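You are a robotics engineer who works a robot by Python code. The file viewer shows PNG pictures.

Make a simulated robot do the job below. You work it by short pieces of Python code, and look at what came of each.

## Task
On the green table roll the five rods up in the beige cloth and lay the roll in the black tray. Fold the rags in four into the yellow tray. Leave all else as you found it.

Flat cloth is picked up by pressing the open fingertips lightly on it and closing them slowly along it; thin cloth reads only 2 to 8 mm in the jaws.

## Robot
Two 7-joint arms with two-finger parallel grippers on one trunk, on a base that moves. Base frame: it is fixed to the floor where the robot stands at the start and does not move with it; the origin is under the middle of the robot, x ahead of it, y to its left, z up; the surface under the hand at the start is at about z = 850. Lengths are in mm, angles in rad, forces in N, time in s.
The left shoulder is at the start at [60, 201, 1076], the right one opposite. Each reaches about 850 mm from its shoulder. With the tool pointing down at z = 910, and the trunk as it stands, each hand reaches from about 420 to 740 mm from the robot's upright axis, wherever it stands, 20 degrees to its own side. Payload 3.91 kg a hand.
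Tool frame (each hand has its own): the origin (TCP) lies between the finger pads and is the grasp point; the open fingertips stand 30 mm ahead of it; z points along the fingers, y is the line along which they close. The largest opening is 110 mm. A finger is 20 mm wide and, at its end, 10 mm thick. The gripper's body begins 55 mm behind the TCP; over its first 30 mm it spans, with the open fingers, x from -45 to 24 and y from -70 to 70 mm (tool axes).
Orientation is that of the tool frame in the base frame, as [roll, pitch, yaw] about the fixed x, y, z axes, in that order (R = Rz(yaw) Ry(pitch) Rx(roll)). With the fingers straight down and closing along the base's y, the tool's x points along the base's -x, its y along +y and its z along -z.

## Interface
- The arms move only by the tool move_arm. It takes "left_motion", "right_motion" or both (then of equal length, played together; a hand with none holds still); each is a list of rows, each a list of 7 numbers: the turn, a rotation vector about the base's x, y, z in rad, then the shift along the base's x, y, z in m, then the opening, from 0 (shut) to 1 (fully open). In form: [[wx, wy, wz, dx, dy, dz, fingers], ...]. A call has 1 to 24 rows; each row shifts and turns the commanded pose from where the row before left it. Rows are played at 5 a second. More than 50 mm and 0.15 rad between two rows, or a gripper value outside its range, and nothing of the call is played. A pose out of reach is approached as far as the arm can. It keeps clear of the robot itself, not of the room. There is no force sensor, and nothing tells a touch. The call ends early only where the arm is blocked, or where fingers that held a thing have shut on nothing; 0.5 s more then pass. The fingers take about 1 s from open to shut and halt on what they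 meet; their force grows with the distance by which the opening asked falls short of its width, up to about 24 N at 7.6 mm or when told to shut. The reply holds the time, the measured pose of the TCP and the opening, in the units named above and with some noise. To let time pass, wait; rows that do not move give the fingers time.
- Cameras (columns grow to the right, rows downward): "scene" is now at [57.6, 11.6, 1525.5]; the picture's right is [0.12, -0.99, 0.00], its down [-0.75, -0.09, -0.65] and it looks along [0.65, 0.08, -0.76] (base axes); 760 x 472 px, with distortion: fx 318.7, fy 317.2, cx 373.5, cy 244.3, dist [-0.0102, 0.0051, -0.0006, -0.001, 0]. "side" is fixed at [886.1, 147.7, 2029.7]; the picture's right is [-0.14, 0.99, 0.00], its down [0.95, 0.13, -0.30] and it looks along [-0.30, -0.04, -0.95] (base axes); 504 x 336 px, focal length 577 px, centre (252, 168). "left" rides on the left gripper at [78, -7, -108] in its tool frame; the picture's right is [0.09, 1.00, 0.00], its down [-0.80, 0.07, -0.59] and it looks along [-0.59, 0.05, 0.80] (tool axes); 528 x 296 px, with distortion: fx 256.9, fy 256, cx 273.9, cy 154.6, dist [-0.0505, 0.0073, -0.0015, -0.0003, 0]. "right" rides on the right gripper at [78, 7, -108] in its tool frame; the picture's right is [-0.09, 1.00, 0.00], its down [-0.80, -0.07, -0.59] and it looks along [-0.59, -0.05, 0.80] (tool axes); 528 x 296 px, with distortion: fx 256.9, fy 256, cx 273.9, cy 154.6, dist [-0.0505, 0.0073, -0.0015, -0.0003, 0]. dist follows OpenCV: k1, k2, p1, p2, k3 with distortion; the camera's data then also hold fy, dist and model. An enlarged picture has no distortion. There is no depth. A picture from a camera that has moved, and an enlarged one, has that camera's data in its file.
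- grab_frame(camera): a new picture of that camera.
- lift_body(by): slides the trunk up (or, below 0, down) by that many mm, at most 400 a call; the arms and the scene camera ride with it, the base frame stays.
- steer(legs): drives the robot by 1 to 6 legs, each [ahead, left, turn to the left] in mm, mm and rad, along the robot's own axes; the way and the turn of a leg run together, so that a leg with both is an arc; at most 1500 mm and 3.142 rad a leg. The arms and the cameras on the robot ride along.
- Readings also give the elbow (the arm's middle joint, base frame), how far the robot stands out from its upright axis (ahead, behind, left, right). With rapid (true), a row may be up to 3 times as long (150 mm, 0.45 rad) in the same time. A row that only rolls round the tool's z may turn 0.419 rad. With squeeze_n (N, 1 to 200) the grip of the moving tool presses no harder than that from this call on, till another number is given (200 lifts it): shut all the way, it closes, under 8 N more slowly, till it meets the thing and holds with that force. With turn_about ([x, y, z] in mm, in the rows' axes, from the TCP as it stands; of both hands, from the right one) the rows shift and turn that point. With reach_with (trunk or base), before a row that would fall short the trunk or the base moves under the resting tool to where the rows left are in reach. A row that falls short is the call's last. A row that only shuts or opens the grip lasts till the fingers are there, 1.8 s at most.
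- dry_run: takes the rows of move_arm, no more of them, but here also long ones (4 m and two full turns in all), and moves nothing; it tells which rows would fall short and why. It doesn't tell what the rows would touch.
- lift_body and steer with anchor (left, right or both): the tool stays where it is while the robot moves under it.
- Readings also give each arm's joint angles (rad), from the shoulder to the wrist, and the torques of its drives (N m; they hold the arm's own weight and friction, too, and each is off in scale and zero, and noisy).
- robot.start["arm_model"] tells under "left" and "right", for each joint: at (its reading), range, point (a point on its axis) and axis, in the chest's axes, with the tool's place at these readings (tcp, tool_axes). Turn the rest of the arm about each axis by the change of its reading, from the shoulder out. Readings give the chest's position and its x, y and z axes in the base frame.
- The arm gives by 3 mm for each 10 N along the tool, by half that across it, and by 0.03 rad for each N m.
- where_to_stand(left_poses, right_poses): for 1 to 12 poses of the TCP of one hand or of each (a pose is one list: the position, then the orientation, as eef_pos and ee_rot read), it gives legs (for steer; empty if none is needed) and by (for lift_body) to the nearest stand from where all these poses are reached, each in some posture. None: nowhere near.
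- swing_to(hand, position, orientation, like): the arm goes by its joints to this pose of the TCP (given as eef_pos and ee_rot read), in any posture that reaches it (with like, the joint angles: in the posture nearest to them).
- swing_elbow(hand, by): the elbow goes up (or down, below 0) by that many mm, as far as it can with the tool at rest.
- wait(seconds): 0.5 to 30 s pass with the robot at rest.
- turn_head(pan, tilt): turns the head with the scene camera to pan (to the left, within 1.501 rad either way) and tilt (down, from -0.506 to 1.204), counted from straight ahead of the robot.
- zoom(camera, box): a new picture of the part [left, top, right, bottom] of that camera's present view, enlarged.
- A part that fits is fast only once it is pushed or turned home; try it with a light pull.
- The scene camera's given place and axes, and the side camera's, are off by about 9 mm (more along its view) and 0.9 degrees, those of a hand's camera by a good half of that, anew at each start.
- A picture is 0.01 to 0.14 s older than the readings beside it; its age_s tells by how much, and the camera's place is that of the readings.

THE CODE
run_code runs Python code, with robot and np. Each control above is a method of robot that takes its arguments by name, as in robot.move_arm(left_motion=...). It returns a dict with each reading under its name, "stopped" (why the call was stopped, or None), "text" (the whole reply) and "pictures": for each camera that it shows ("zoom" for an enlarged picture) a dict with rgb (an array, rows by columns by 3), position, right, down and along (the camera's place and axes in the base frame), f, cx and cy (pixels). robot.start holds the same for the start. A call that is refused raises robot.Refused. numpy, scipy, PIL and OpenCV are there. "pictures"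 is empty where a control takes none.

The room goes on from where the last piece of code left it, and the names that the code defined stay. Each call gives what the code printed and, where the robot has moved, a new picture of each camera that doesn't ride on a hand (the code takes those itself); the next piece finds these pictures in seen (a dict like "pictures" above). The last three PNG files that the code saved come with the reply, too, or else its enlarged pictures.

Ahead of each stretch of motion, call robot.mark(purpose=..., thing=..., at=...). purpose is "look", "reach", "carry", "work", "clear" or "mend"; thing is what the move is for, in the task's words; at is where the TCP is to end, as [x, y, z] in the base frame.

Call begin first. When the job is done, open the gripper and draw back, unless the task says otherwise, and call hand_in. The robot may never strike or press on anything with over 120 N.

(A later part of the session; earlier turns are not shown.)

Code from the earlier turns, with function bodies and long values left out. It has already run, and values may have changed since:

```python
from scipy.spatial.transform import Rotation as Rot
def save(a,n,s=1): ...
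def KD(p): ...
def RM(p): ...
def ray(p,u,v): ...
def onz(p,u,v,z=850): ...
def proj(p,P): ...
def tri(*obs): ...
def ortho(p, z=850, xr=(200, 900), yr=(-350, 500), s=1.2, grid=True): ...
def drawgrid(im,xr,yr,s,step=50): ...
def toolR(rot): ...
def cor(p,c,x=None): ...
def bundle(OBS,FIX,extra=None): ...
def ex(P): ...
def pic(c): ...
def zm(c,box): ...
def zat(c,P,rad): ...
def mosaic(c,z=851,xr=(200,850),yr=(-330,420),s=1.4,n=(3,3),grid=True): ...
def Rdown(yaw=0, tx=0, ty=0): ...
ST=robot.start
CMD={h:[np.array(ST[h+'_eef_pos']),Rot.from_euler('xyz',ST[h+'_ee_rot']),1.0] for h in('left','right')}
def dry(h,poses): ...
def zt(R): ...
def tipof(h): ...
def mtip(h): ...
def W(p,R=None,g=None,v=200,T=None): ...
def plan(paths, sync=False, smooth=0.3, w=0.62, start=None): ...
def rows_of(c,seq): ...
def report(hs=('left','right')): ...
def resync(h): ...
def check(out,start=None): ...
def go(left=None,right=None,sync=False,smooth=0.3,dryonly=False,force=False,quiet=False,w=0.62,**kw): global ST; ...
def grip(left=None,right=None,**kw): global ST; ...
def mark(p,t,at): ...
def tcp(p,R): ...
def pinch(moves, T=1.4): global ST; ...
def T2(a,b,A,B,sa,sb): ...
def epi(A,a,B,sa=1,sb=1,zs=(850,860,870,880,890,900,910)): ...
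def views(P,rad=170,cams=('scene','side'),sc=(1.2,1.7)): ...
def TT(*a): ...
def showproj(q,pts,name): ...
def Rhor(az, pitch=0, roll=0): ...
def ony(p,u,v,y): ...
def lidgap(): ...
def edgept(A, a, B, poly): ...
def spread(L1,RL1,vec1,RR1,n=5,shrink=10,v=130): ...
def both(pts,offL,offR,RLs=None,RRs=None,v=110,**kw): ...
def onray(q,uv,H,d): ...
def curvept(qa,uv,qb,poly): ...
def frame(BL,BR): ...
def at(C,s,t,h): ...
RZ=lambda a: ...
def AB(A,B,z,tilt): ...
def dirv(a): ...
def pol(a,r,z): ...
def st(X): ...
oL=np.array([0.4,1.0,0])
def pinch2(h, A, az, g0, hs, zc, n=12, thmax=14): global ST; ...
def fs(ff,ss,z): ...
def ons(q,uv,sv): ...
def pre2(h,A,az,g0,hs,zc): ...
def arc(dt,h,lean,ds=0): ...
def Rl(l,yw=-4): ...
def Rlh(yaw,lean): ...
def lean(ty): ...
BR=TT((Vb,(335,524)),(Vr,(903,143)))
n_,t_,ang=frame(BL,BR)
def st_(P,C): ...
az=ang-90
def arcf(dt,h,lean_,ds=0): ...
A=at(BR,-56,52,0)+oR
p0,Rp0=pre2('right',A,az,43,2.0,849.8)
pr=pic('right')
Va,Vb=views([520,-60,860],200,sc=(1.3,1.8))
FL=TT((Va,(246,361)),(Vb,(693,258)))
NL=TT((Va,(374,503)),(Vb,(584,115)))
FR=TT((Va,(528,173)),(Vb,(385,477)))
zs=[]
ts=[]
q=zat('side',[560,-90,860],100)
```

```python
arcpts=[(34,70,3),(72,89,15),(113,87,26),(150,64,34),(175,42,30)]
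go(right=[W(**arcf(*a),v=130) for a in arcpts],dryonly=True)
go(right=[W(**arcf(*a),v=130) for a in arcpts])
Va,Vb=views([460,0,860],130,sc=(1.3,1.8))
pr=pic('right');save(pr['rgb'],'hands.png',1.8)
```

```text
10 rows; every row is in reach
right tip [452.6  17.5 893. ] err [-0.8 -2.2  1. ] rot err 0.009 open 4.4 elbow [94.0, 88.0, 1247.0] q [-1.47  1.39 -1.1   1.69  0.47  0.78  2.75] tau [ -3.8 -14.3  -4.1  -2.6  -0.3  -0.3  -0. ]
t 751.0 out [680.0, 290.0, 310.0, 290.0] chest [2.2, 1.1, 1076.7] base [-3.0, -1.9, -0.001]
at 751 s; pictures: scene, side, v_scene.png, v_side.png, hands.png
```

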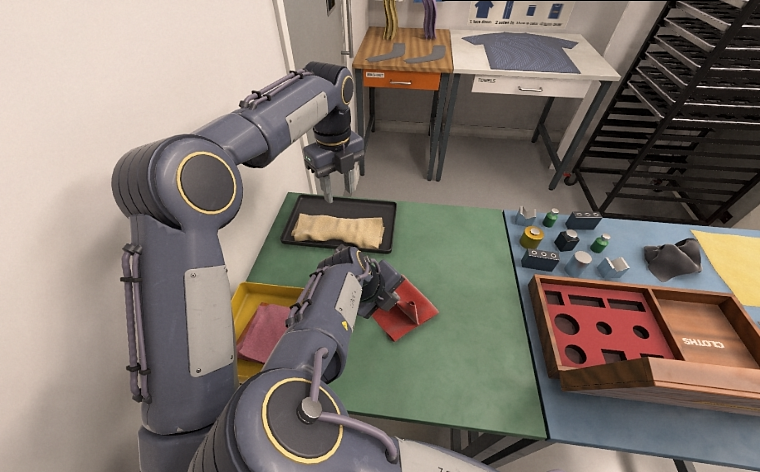

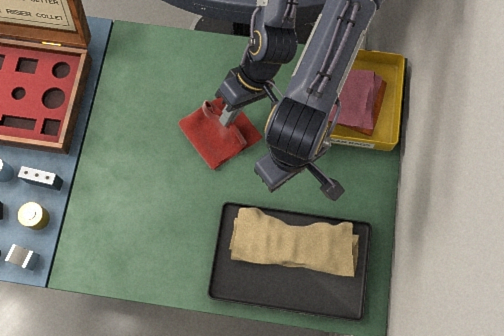

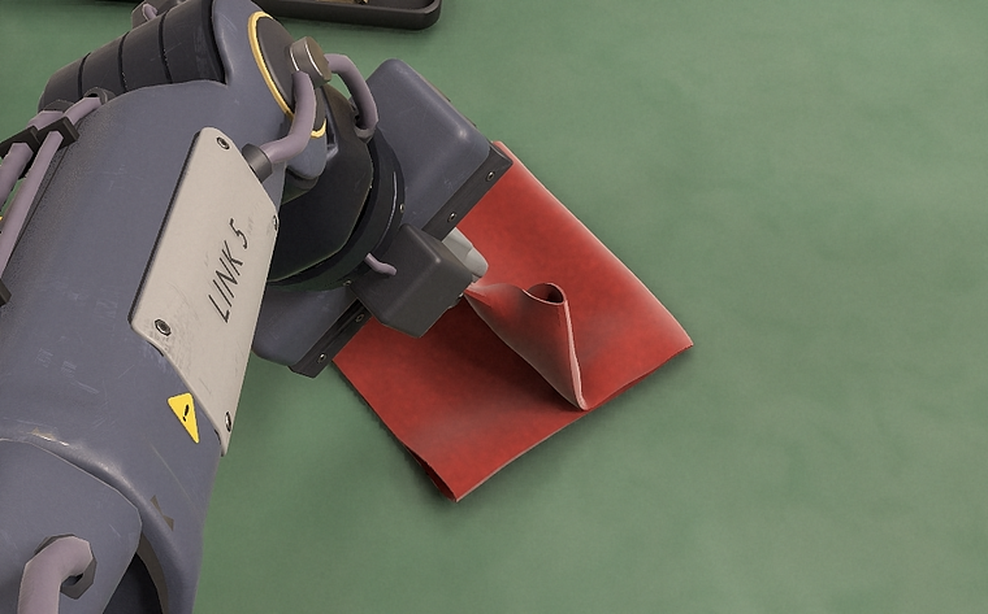

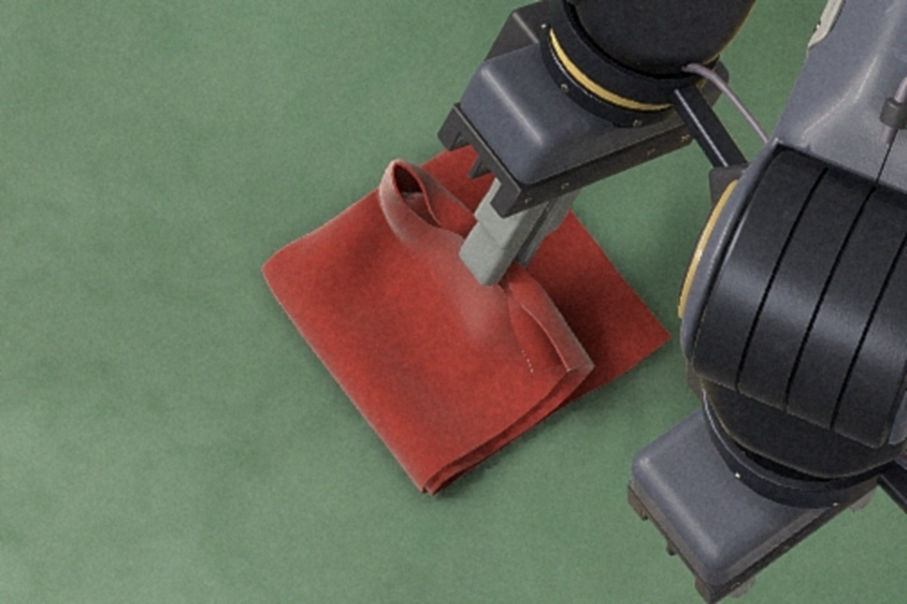

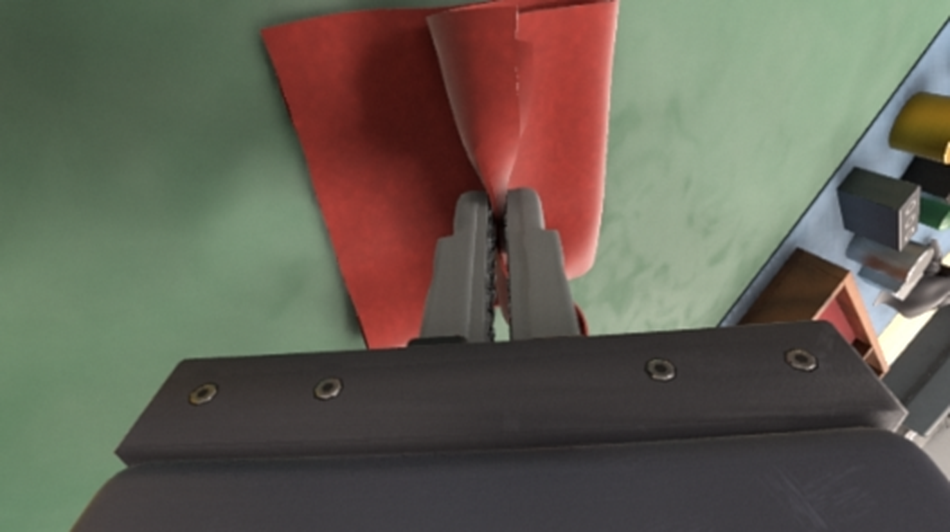

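```python
SN=TT((Va,(692,345)),(Vb,(263,269)));print('spine near',st_(SN,BR))
print('spine far',st_(onz(Vb,428/1.8,492/1.8,860),BR))
print('FL',st_(onz(Vb,671/1.8,338/1.8,854),BR),'NL',st_(onz(Va,456/1.3,500/1.3,862),BR))
print('tip',st_(mtip('right'),BR))
cn=TT((Va,(562,286)),(Vb,(395,160)));print('near corner',st_(cn,BR),cn[2])
bn=TT((Va,(586,408)),(Vb,(440,160)));print('near bend',st_(bn,BR),bn[2])
seq=[arcf(189,21,27),arcf(200,26,26),arcf(214,22,23),arcf(238,22,17),arcf(244,60,8)]
go(right=[W(**a) for a in seq],dryonly=True)
```

```text
[455.3 -88.  854.5] [0.9 0.9]
spine near [-128.5  150.2]
spine far [  3.1 148.3]
FL [  7.1 278.8] NL [-121.4  279.9]
tip [-55.5 226.4]
[427.4 -25.5 936.3] [0.9 0.9]
near corner [-103.8  214. ] 936.2699506956208
[402.6 -27.5 883.5] [12.7 12.7]
near bend [-122.7  230.2] 883.5394299954045
5 rows; every row is in reach
at 751 s; pictures: scene, side
```

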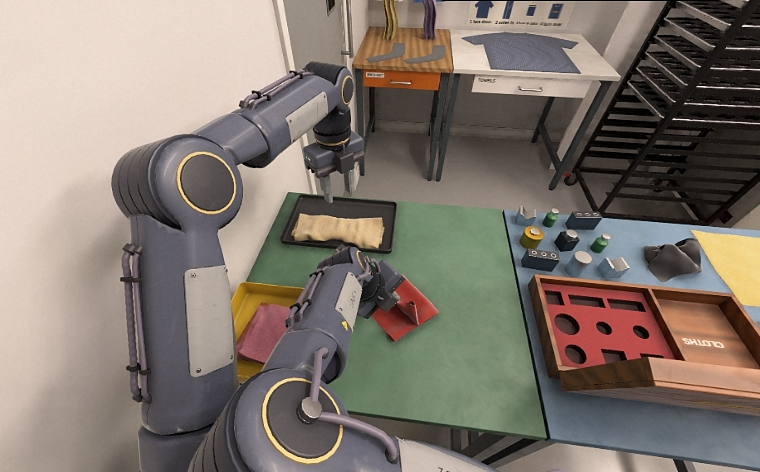

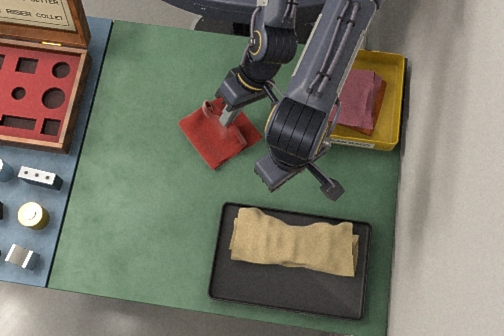

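```python
go(right=[W(**arcf(190,21,27),v=60)])
Va,Vb=views([460,0,860],130,sc=(1.3,1.8))
pr=pic('right');save(pr['rgb'],'hands.png',1.8)
```

```text
right tip [441.5  29.  871.6] err [-1.2 -1.2  0.6] rot err 0.005 open 4.4 elbow [100.0, 88.0, 1246.0] q [-1.45  1.39 -1.04  1.69  0.5   0.76  2.75] tau [ -3.9 -14.4  -4.4  -3.   -0.4  -0.2  -0. ]
t 752.5 out [680.0, 290.0, 310.0, 290.0] chest [2.2, 1.1, 1076.7] base [-3.0, -1.9, -0.001]
at 753 s; pictures: scene, side, v_scene.png, v_side.png, hands.png
```

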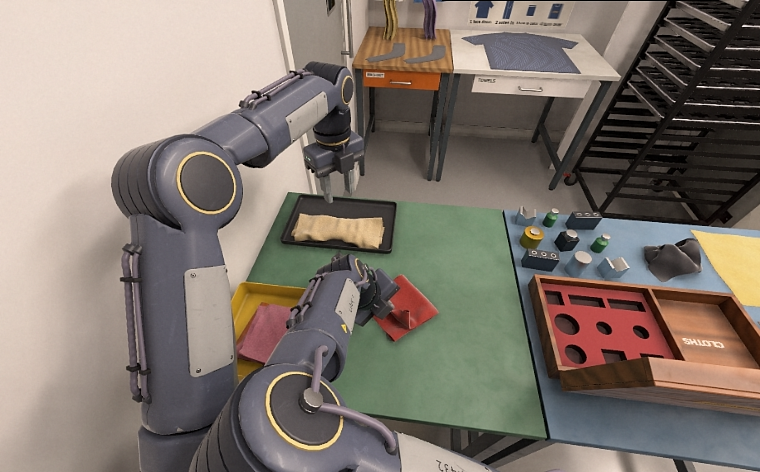

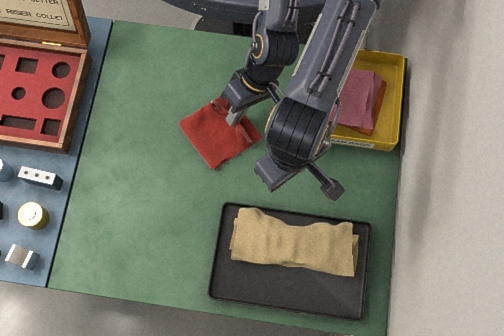

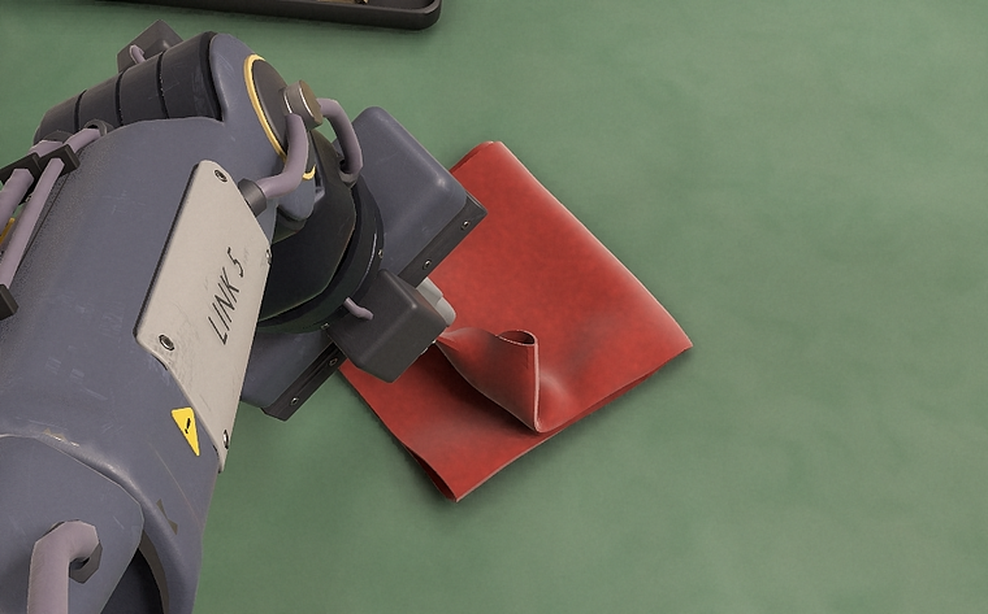

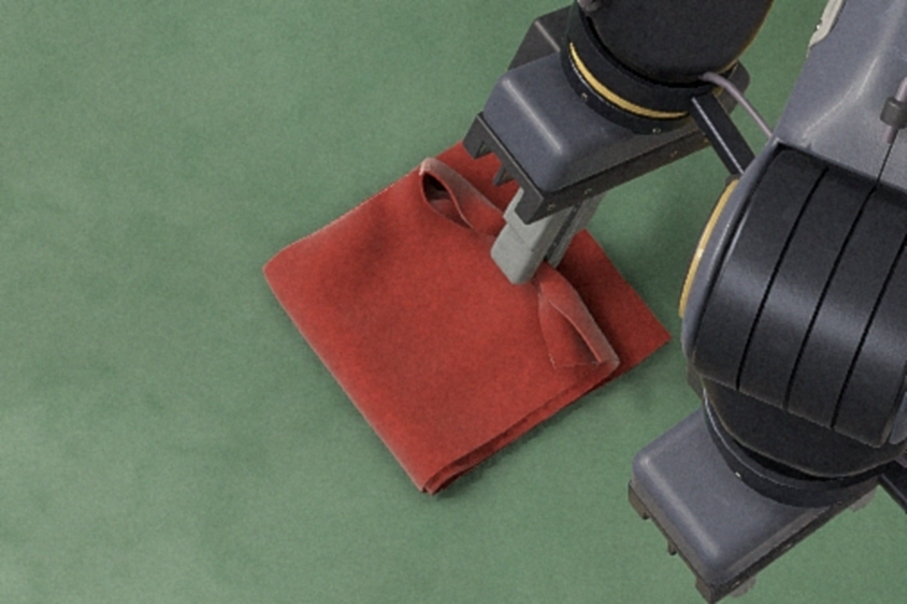

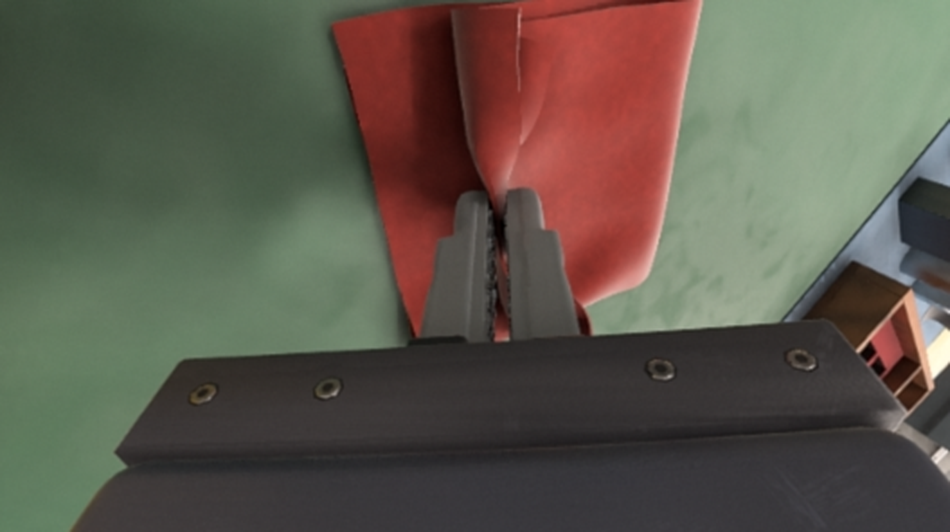

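```python
mark('clear','red rag',tcp(arcf(240,22,17)['p'],arcf(240,22,17)['R']))
go(right=[W(**arcf(201,26,26),g=24,T=1.0)])
Va,Vb=views([460,0,860],130,sc=(1.3,1.8))
pr=pic('right');save(pr['rgb'],'hands.png',1.8)
```

```text
right tip [433.9  36.3 877. ] err [-1.  -1.7  1. ] rot err 0.010 open 23.7 elbow [92.0, 87.0, 1250.0] q [-1.47  1.38 -1.04  1.7   0.51  0.78  2.76] tau [ -4.5 -14.5  -4.2  -2.4  -0.3  -0.2   0. ]
t 754.2 out [680.0, 290.0, 310.0, 290.0] chest [2.1, 1.1, 1076.7] base [-3.0, -1.9, -0.001]
at 754 s; pictures: scene, side, v_scene.png, v_side.png, hands.png
```

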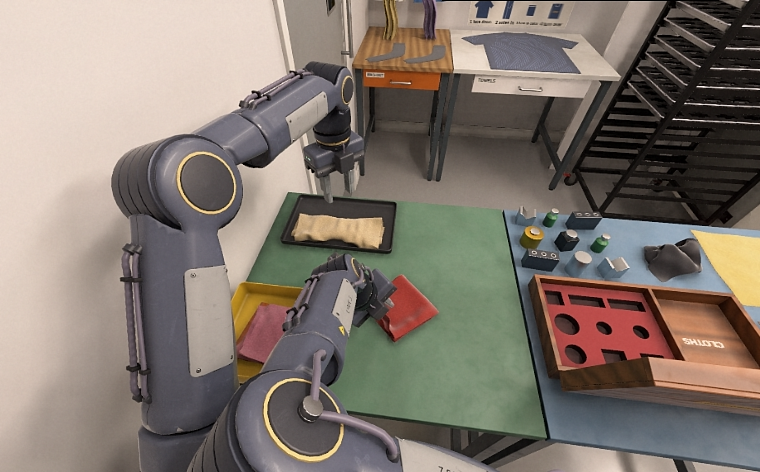

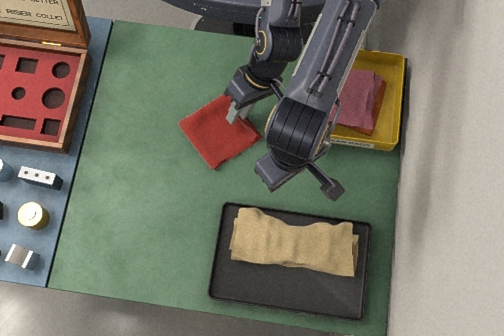

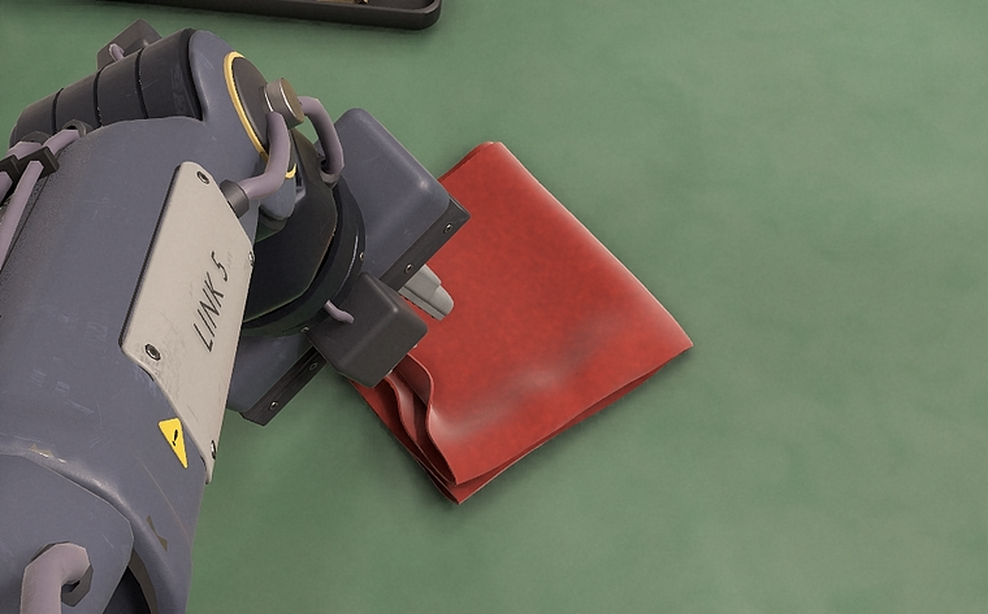

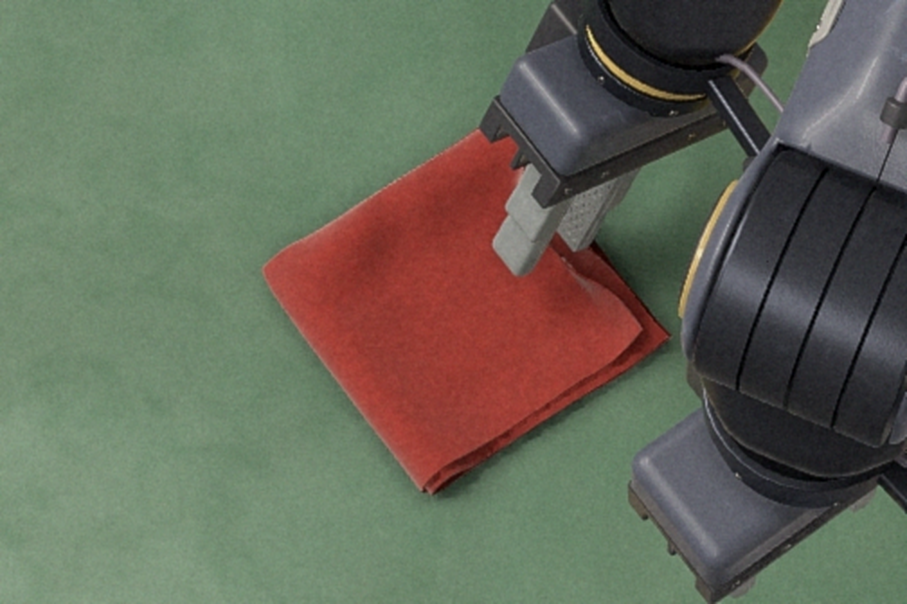

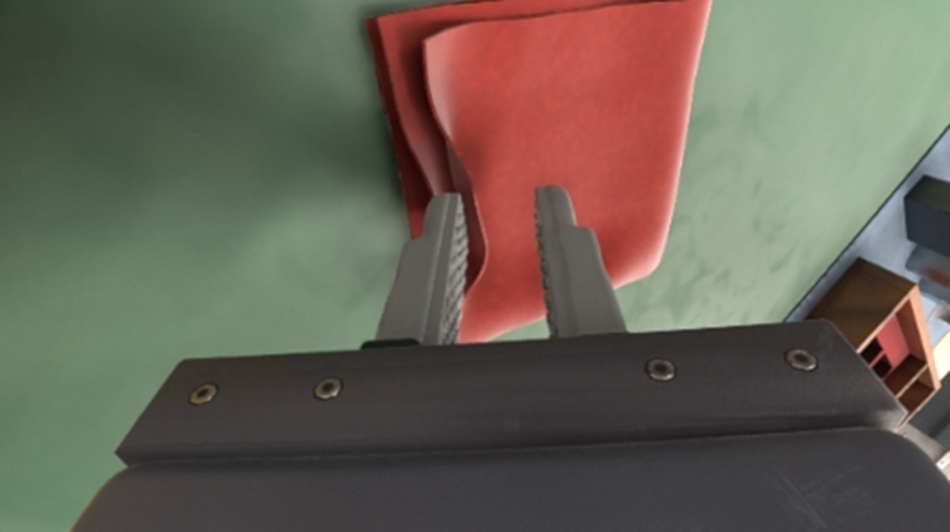

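```python
Rp=[W(**arcf(215,22,23),v=60),W(**arcf(239,22,17),v=60),W(**arcf(242,60,8),v=120),W([470,-70,985],Rdown(-115),g=30),W([560,-260,1020],Rdown(-70),g=30)]
go(right=Rp,dryonly=True)
mark('clear','red rag',tcp(Rp[-1]['p'],Rp[-1]['R']))
go(right=Rp)
lidgap()
Va,Vb=views([460,0,860],130,sc=(1.3,1.8))
```

```text
17 rows; every row is in reach
right tip [ 559.3 -261.9 1020.8] err [-0.7 -1.9  0.8] rot err 0.002 open 29.7 elbow [264.0, -197.0, 1347.0] q [-0.44  0.73 -0.78  1.23  0.15  1.28  1.  ] tau [ -7.5 -12.3  -0.   -6.1   0.    0.    0. ]
t 758.6 out [680.0, 290.0, 310.0, 310.0] chest [2.8, -0.1, 1076.7] base [-3.0, -1.9, -0.001]
lid gap 94
at 759 s; pictures: scene, side, v_scene.png, v_side.png
```

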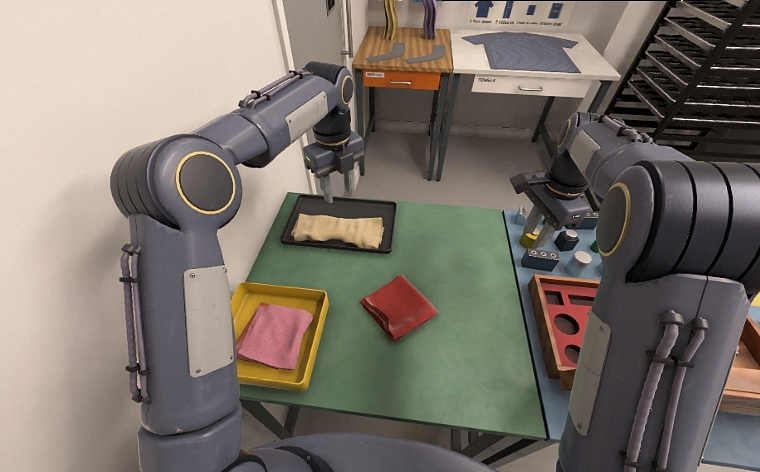

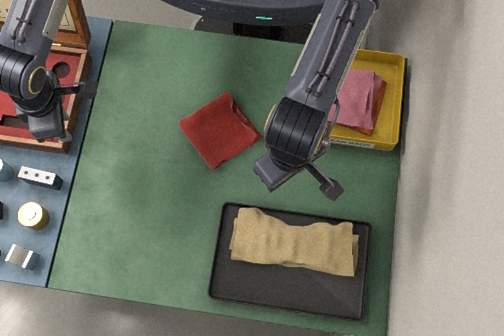

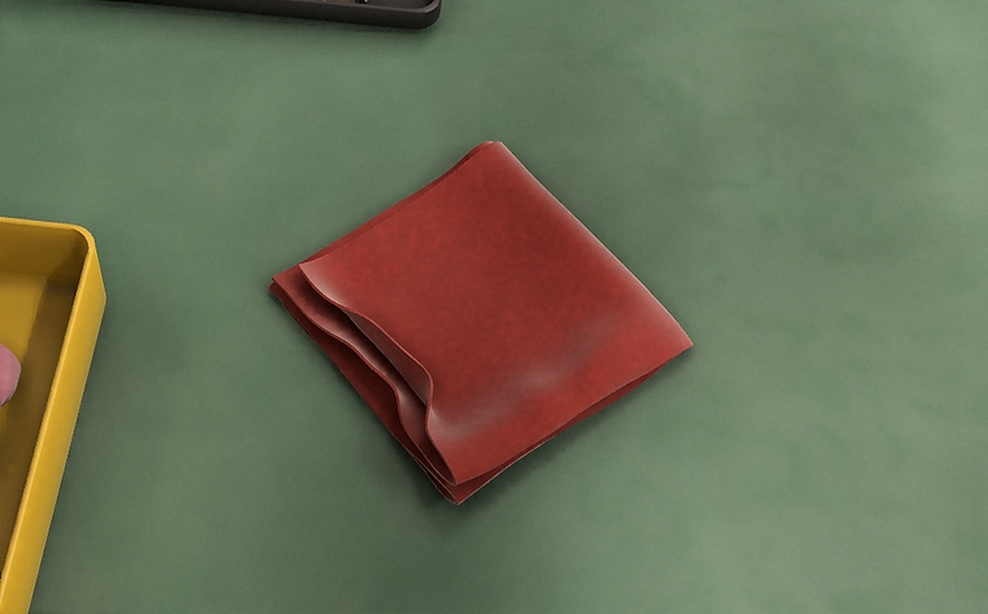

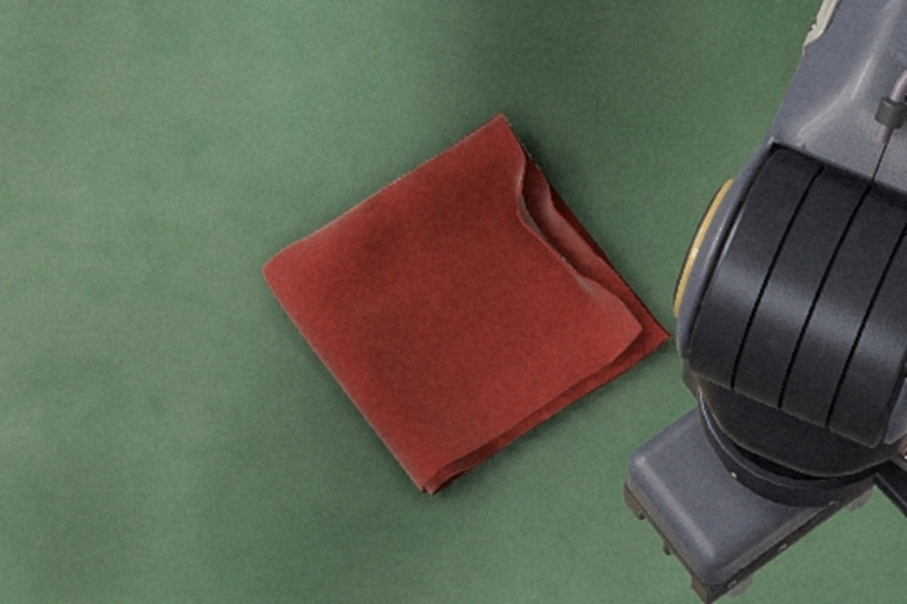

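```python
print('top corner',TT((Va,(300,264)),(Vb,(642,328))),'crimp',TT((Va,(431,378)),(Vb,(520,200))))
for uv in((300,322),(345,385),(390,443)): print(st_(onz(Vb,uv[0]/1.8,uv[1]/1.8,860),BR))
A=at(BR,-61,191,0)+oL
p0,Rp0=pre2('left',A,az,50,2.0,851.3)
Lp=[W(p0+[15,25,110],Rp0,g=50),W(p0+[0,0,32],Rp0,v=140)]
go(left=Lp+[W(p0,Rp0)],dryonly=True)
mark('reach','red rag',tcp(p0,Rp0))
go(left=Lp)
pl=pic('left');save(pl['rgb'],'hands.png',1.8)
q=zat('scene',[345,275,880],110);q['s']=1.2;Ta=q;save(q['rgb'],'a.png',1.2)
q=zat('side',[345,275,880],120);q['s']=1.7;Tb=q;save(q['rgb'],'b.png',1.7)
```

```text
[463.3  85.9 871.7] [0.2 0.2]
[413.1  23.1 876.6] [0.1 0.1]
top corner [463.332  85.873 871.697] crimp [413.145  23.122 876.585]
[-96.1 148. ]
[-59.5 147.3]
[-25.4 147.9]
11 rows; every row is in reach
left tip [493.5 -29.6 880.1] err [ 1.5 -1.6 -2.2] rot err 0.007 open 50.4 elbow [312.0, 142.0, 1292.0] q [-0.48  1.    0.03  1.39 -0.41  1.02 -1.59] tau [ -7.7 -13.    1.8  -3.7  -0.    0.    0. ]
t 761.5 out [620.0, 290.0, 300.0, 310.0] chest [2.7, -0.6, 1075.2] base [-3.0, -1.9, -0.001]
at 762 s; pictures: scene, side, hands.png, a.png, b.png
```

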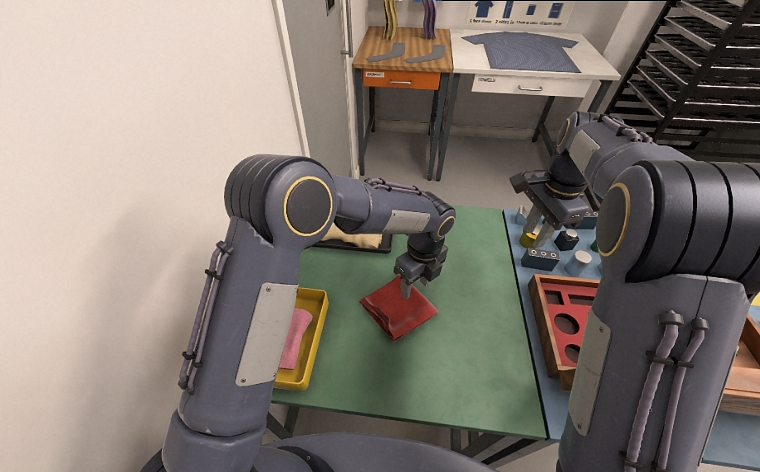

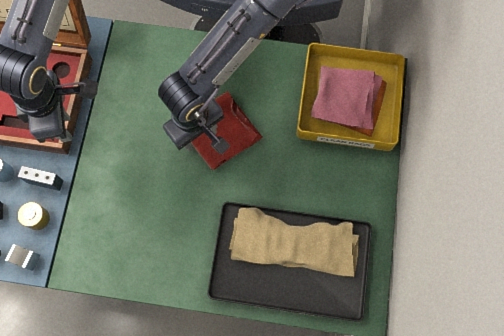

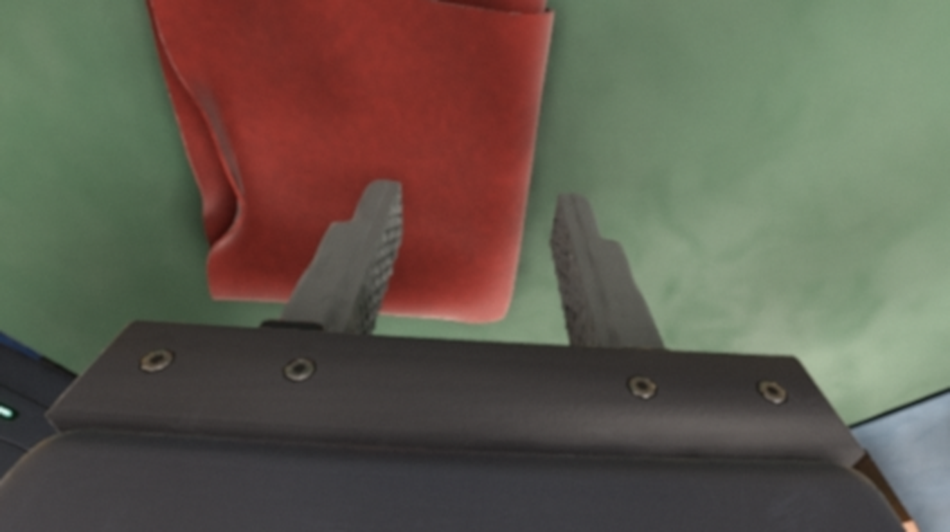

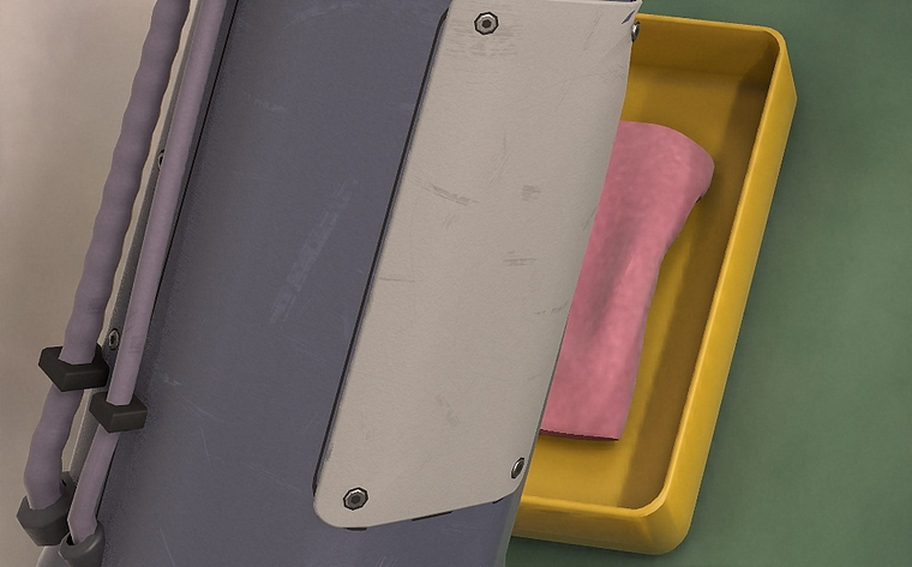

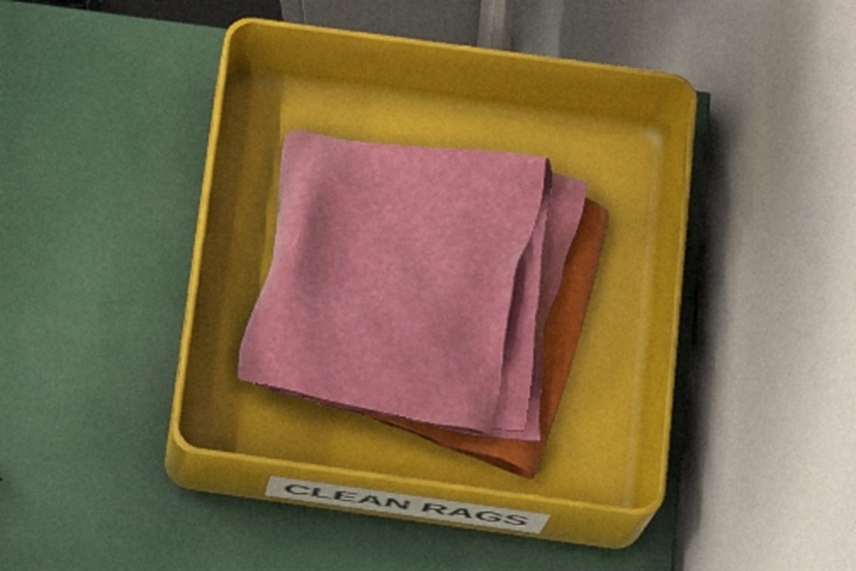

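```python
for uv in((534,140),(527,200),(519,260)): print(st_(onz(pl,uv[0]/1.8,uv[1]/1.8,858),BR))
print('tip',st_(mtip('left'),BR))
go(left=[W(p0+[0,0,12],Rp0,v=80),W(p0,Rp0,v=25)])
pinch2('left',A,az,50,1.7,850.9,n=13,thmax=4)
report(['left'])
q=zat('scene',mtip('left')+[-10,10,5],70);save(q['rgb'],'a.png',1.2)
q=zm('left',[130,0,400,190]);save(q['rgb'],'hands.png',1.8)
q=zat('side',[460,0,860],110);save(q['rgb'],'b.png',1.6)
```

```text
[-42.1 149.7]
[-65.5 149.2]
[-93.1 148.9]
tip [-60.1 164.3]
left tip [493.4 -28.8 851.7] err [ 1.4 -0.9  1.4] rot err 0.009 open 50.8 elbow [322.0, 136.0, 1278.0] q [-0.46  1.05  0.02  1.39 -0.42  0.96 -1.58] tau [-7.6 -9.5  1.3 -3.  -0.  -0.5  0.1]
t 762.9 out [620.0, 290.0, 290.0, 310.0] chest [2.1, -0.5, 1075.4] base [-3.0, -1.9, -0.001]
open 10.8 None
left tip [478.6 -14.  853. ] err [ 2.5 -1.9  2.3] rot err 0.011 open 10.8 elbow [316.0, 143.0, 1288.0] q [-0.46  1.01  0.01  1.46 -0.43  0.95 -1.56] tau [-5.5 -9.   0.6 -1.7 -0.2  0.4  0. ]
t 766.3 out [620.0, 290.0, 290.0, 310.0] chest [2.3, -0.8, 1075.2] base [-3.0, -1.9, -0.001]
at 766 s; pictures: scene, side, a.png, hands.png, b.png
```

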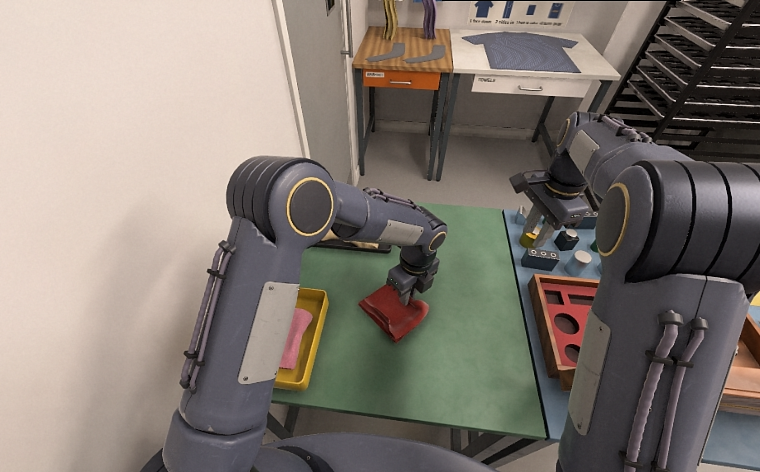

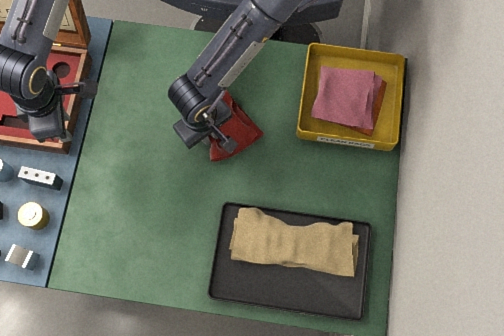

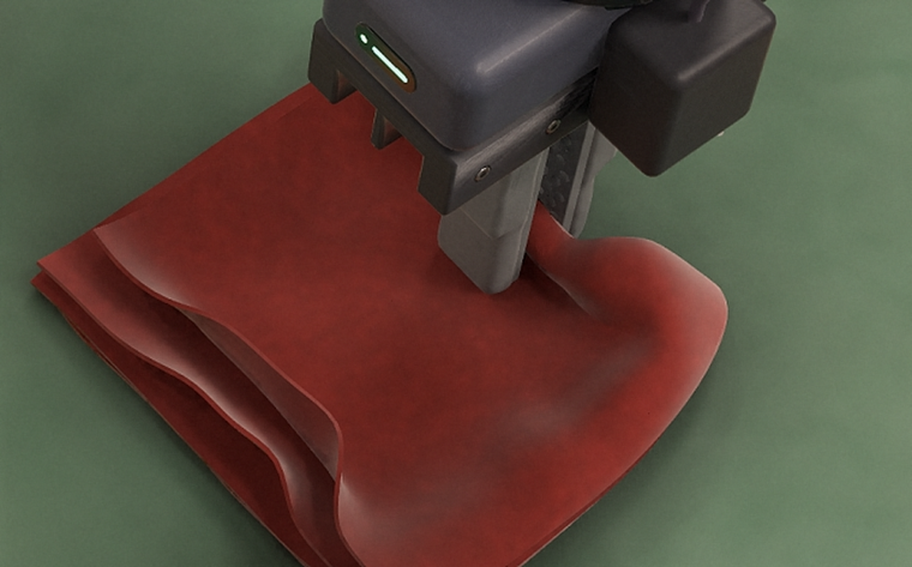

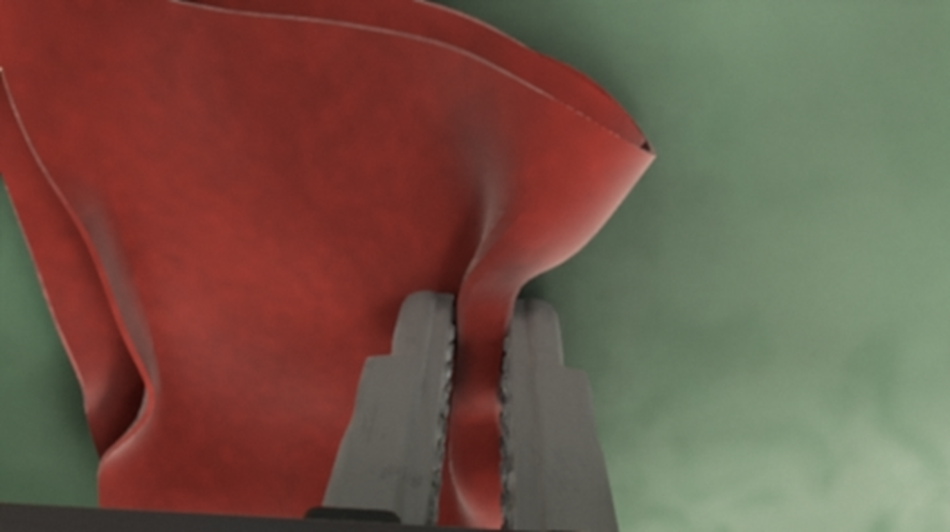

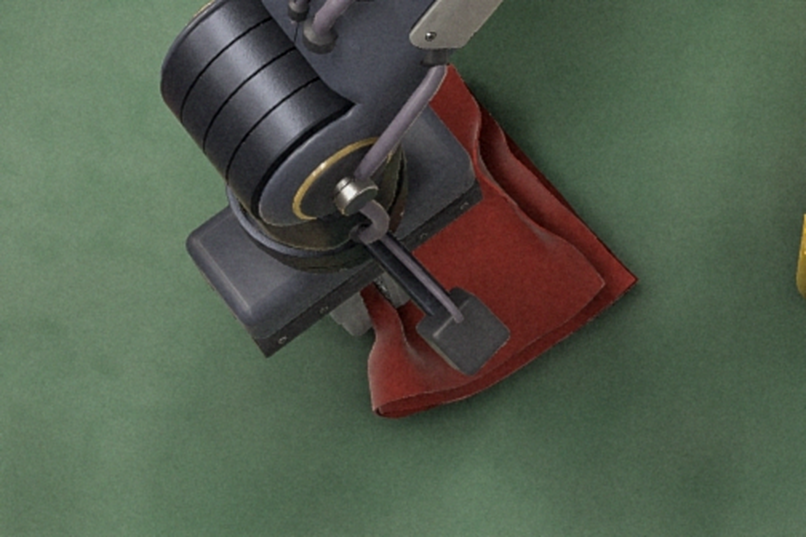

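```python
C0=np.array([A[0],A[1],850.])
mark('carry','red rag',[378,268,932])
go(left=[W(**arcf(0,12,-5),v=50),W(**arcf(4,32,-10),v=80)])
if ST['left_opening']>3:
    go(left=[W(**arcf(25,80,-18),v=110),W(**arcf(45,135,-24),v=110)])
Va,Vb=views(mtip('left')+[0,0,-50],120,sc=(1.3,1.8))
pl=pic('left');save(pl['rgb'],'hands.png',1.8)
```

```text
left tip [472.6  -8.6 880.6] err [ 1.1 -1.  -1.4] rot err 0.008 open 4.1 elbow [313.0, 139.0, 1290.0] q [-0.48  1.01  0.02  1.38 -0.41  1.15 -1.59] tau [ -7.6 -12.6   1.8  -3.8   0.1   0.2   0. ]
t 767.6 out [620.0, 290.0, 300.0, 310.0] chest [2.6, -0.6, 1075.2] base [-3.0, -1.9, -0.001]
left tip [443.5  20.7 983.3] err [ 1.1 -0.6 -1.7] rot err 0.005 open 4.1 elbow [289.0, 141.0, 1317.0] q [-0.55  0.92  0.    1.25 -0.35  1.6  -1.64] tau [ -7.3 -11.8   1.6  -4.4   0.    0.6   0. ]
t 769.3 out [620.0, 290.0, 300.0, 310.0] chest [2.6, -0.6, 1075.7] base [-3.0, -1.9, -0.001]
at 770 s; pictures: scene, side, v_scene.png, v_side.png, hands.png
```

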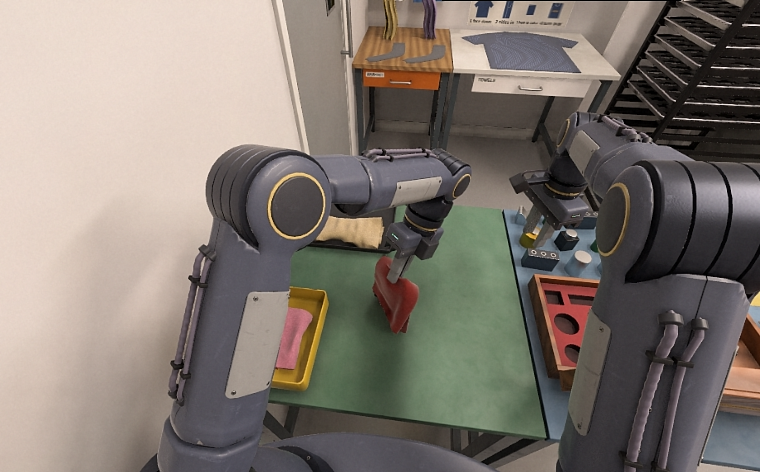

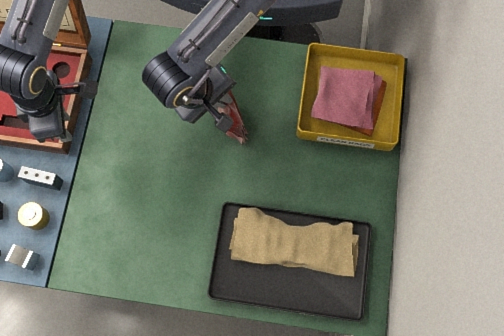

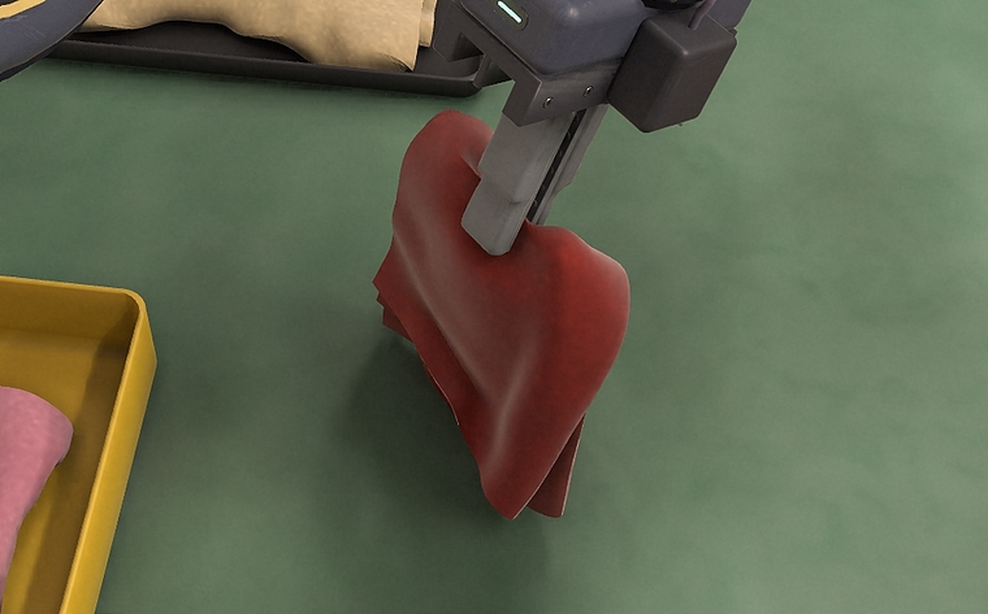

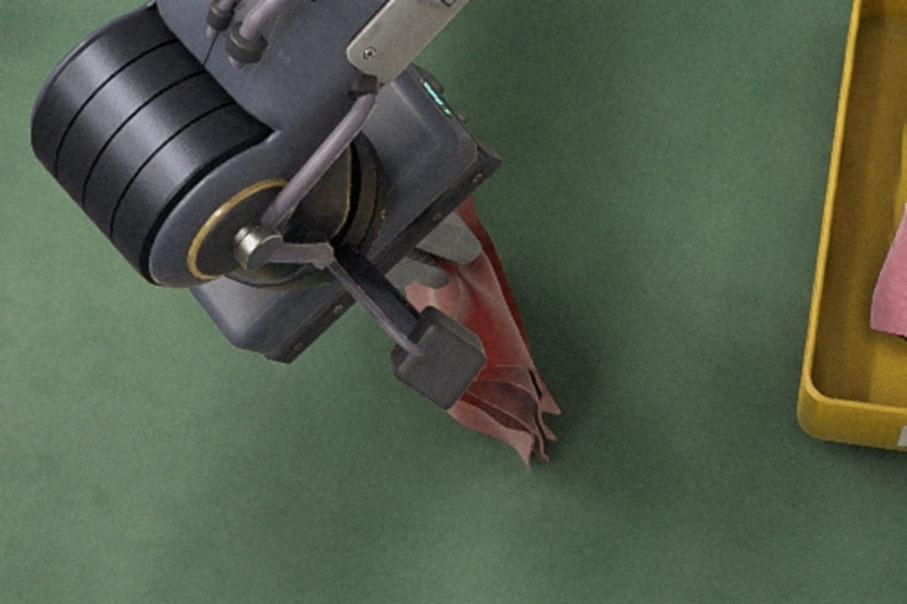

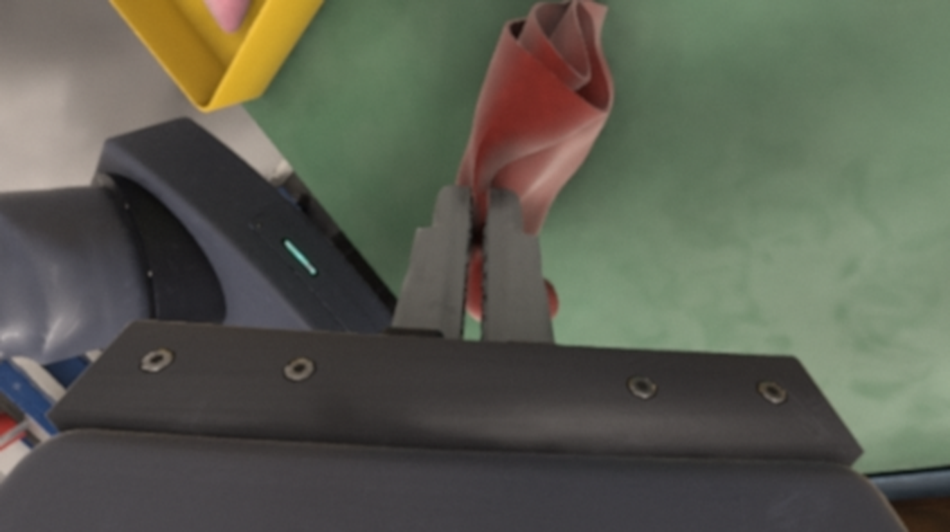

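```python
tip=mtip('left')
def rel(P): d=np.array(P)-tip; return np.round([d@n_,d@t_,d[2]],1)
print('top layer far corner',rel(TT((Va,(373,282)),(Vb,(562,414)))))
print('2nd',rel(TT((Va,(377,299)),(Vb,(557,440)))))
print('3rd',rel(TT((Va,(383,322)),(Vb,(549,462)))))
pl['s']=1.8
print('spine far',rel(TT((Va,(450,112)),(pl,(606,110)))))
q=zm('left',[220,70,320,170]);save(q['rgb'],'hands.png',1.8)
q=zat('scene',tip,22);save(q['rgb'],'a.png',1.2)
```

```text
[472.   72.5 898.4] [2.2 2.2]
top layer far corner [ 56.9  16.3 -85. ]
[476.6  71.3 878. ] [2.6 2.6]
2nd [  59.2   12.2 -105.4]
[479.1  68.5 855.3] [3.2 3.2]
3rd [  59.     8.4 -128. ]
[496.4  36.2 992.1] [9. 9.]
spine far [ 48.3 -26.6   8.8]
at 771 s; pictures: hands.png, a.png
```

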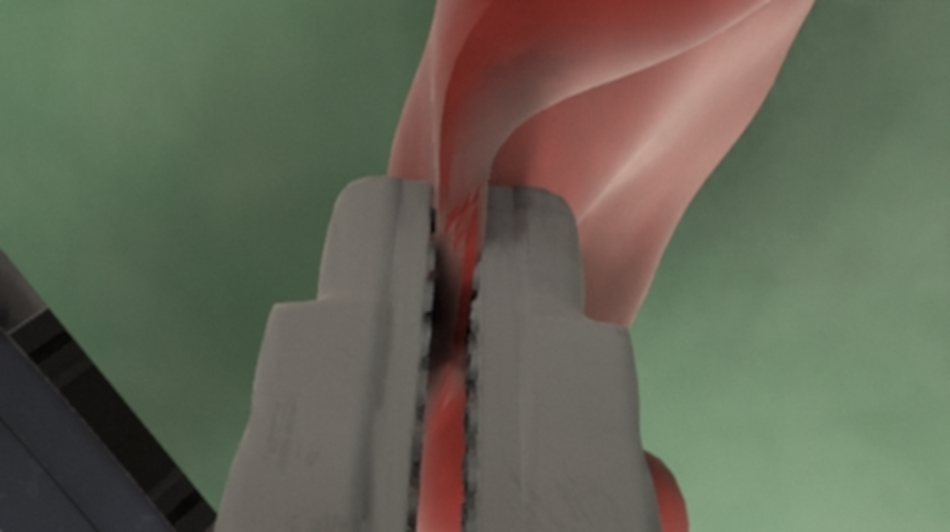

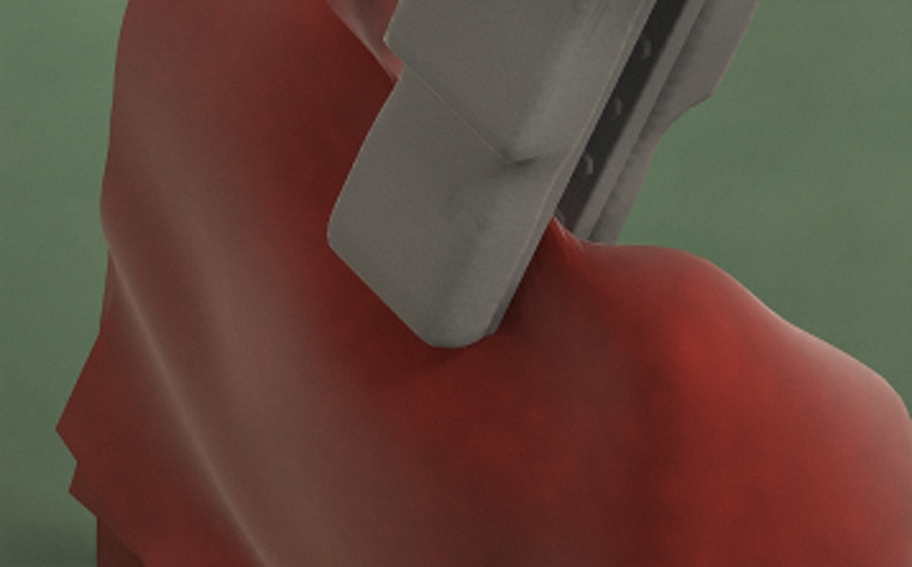

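```python
def Rx_(l,yw=0): return RZ(90+yw)*Rdown(0,l)*RZ(180)
print((Rx_(24)*(RZ(44.8)*CMD['left'][1]).inv()).magnitude(), Rx_(29).apply([0,0,-1]))
Lp=[W([425,70,1040],Rx_(26,-35),v=120),W([365,180,1056],Rx_(28,-12),v=140),W([325,240,1056],Rx_(29,-3),v=120)]
go(left=Lp+[W([297,275,1050],Rx_(29)),W([297,275,1010],Rx_(29)),W([340,275,975],Rx_(29)),W([375,275,905],Rx_(11))],dryonly=True)
mark('carry','red rag',tcp([375,275,905],Rx_(11)))
go(left=Lp)
Va,Vb=views(mtip('left')+[0,0,-70],130,sc=(1.3,1.8))
pl=pic('left');pl['s']=1.8;save(pl['rgb'],'hands.png',1.8)
```

```text
4.468358661592429e-05 [ 0.485 -0.     0.875]
19 rows; every row is in reach
left tip [ 326.5  239.3 1053.4] err [ 1.5 -0.7 -2.6] rot err 0.006 open 3.9 elbow [159.0, 288.0, 1387.0] q [-0.26  0.31 -0.21  1.73 -0.25  1.65 -1.44] tau [-5.6 -6.2  1.5 -4.1  0.2  0.6  0.1]
t 774.3 out [620.0, 290.0, 350.0, 310.0] chest [2.2, 0.2, 1075.7] base [-3.0, -1.9, -0.001]
at 775 s; pictures: scene, side, v_scene.png, v_side.png, hands.png
```

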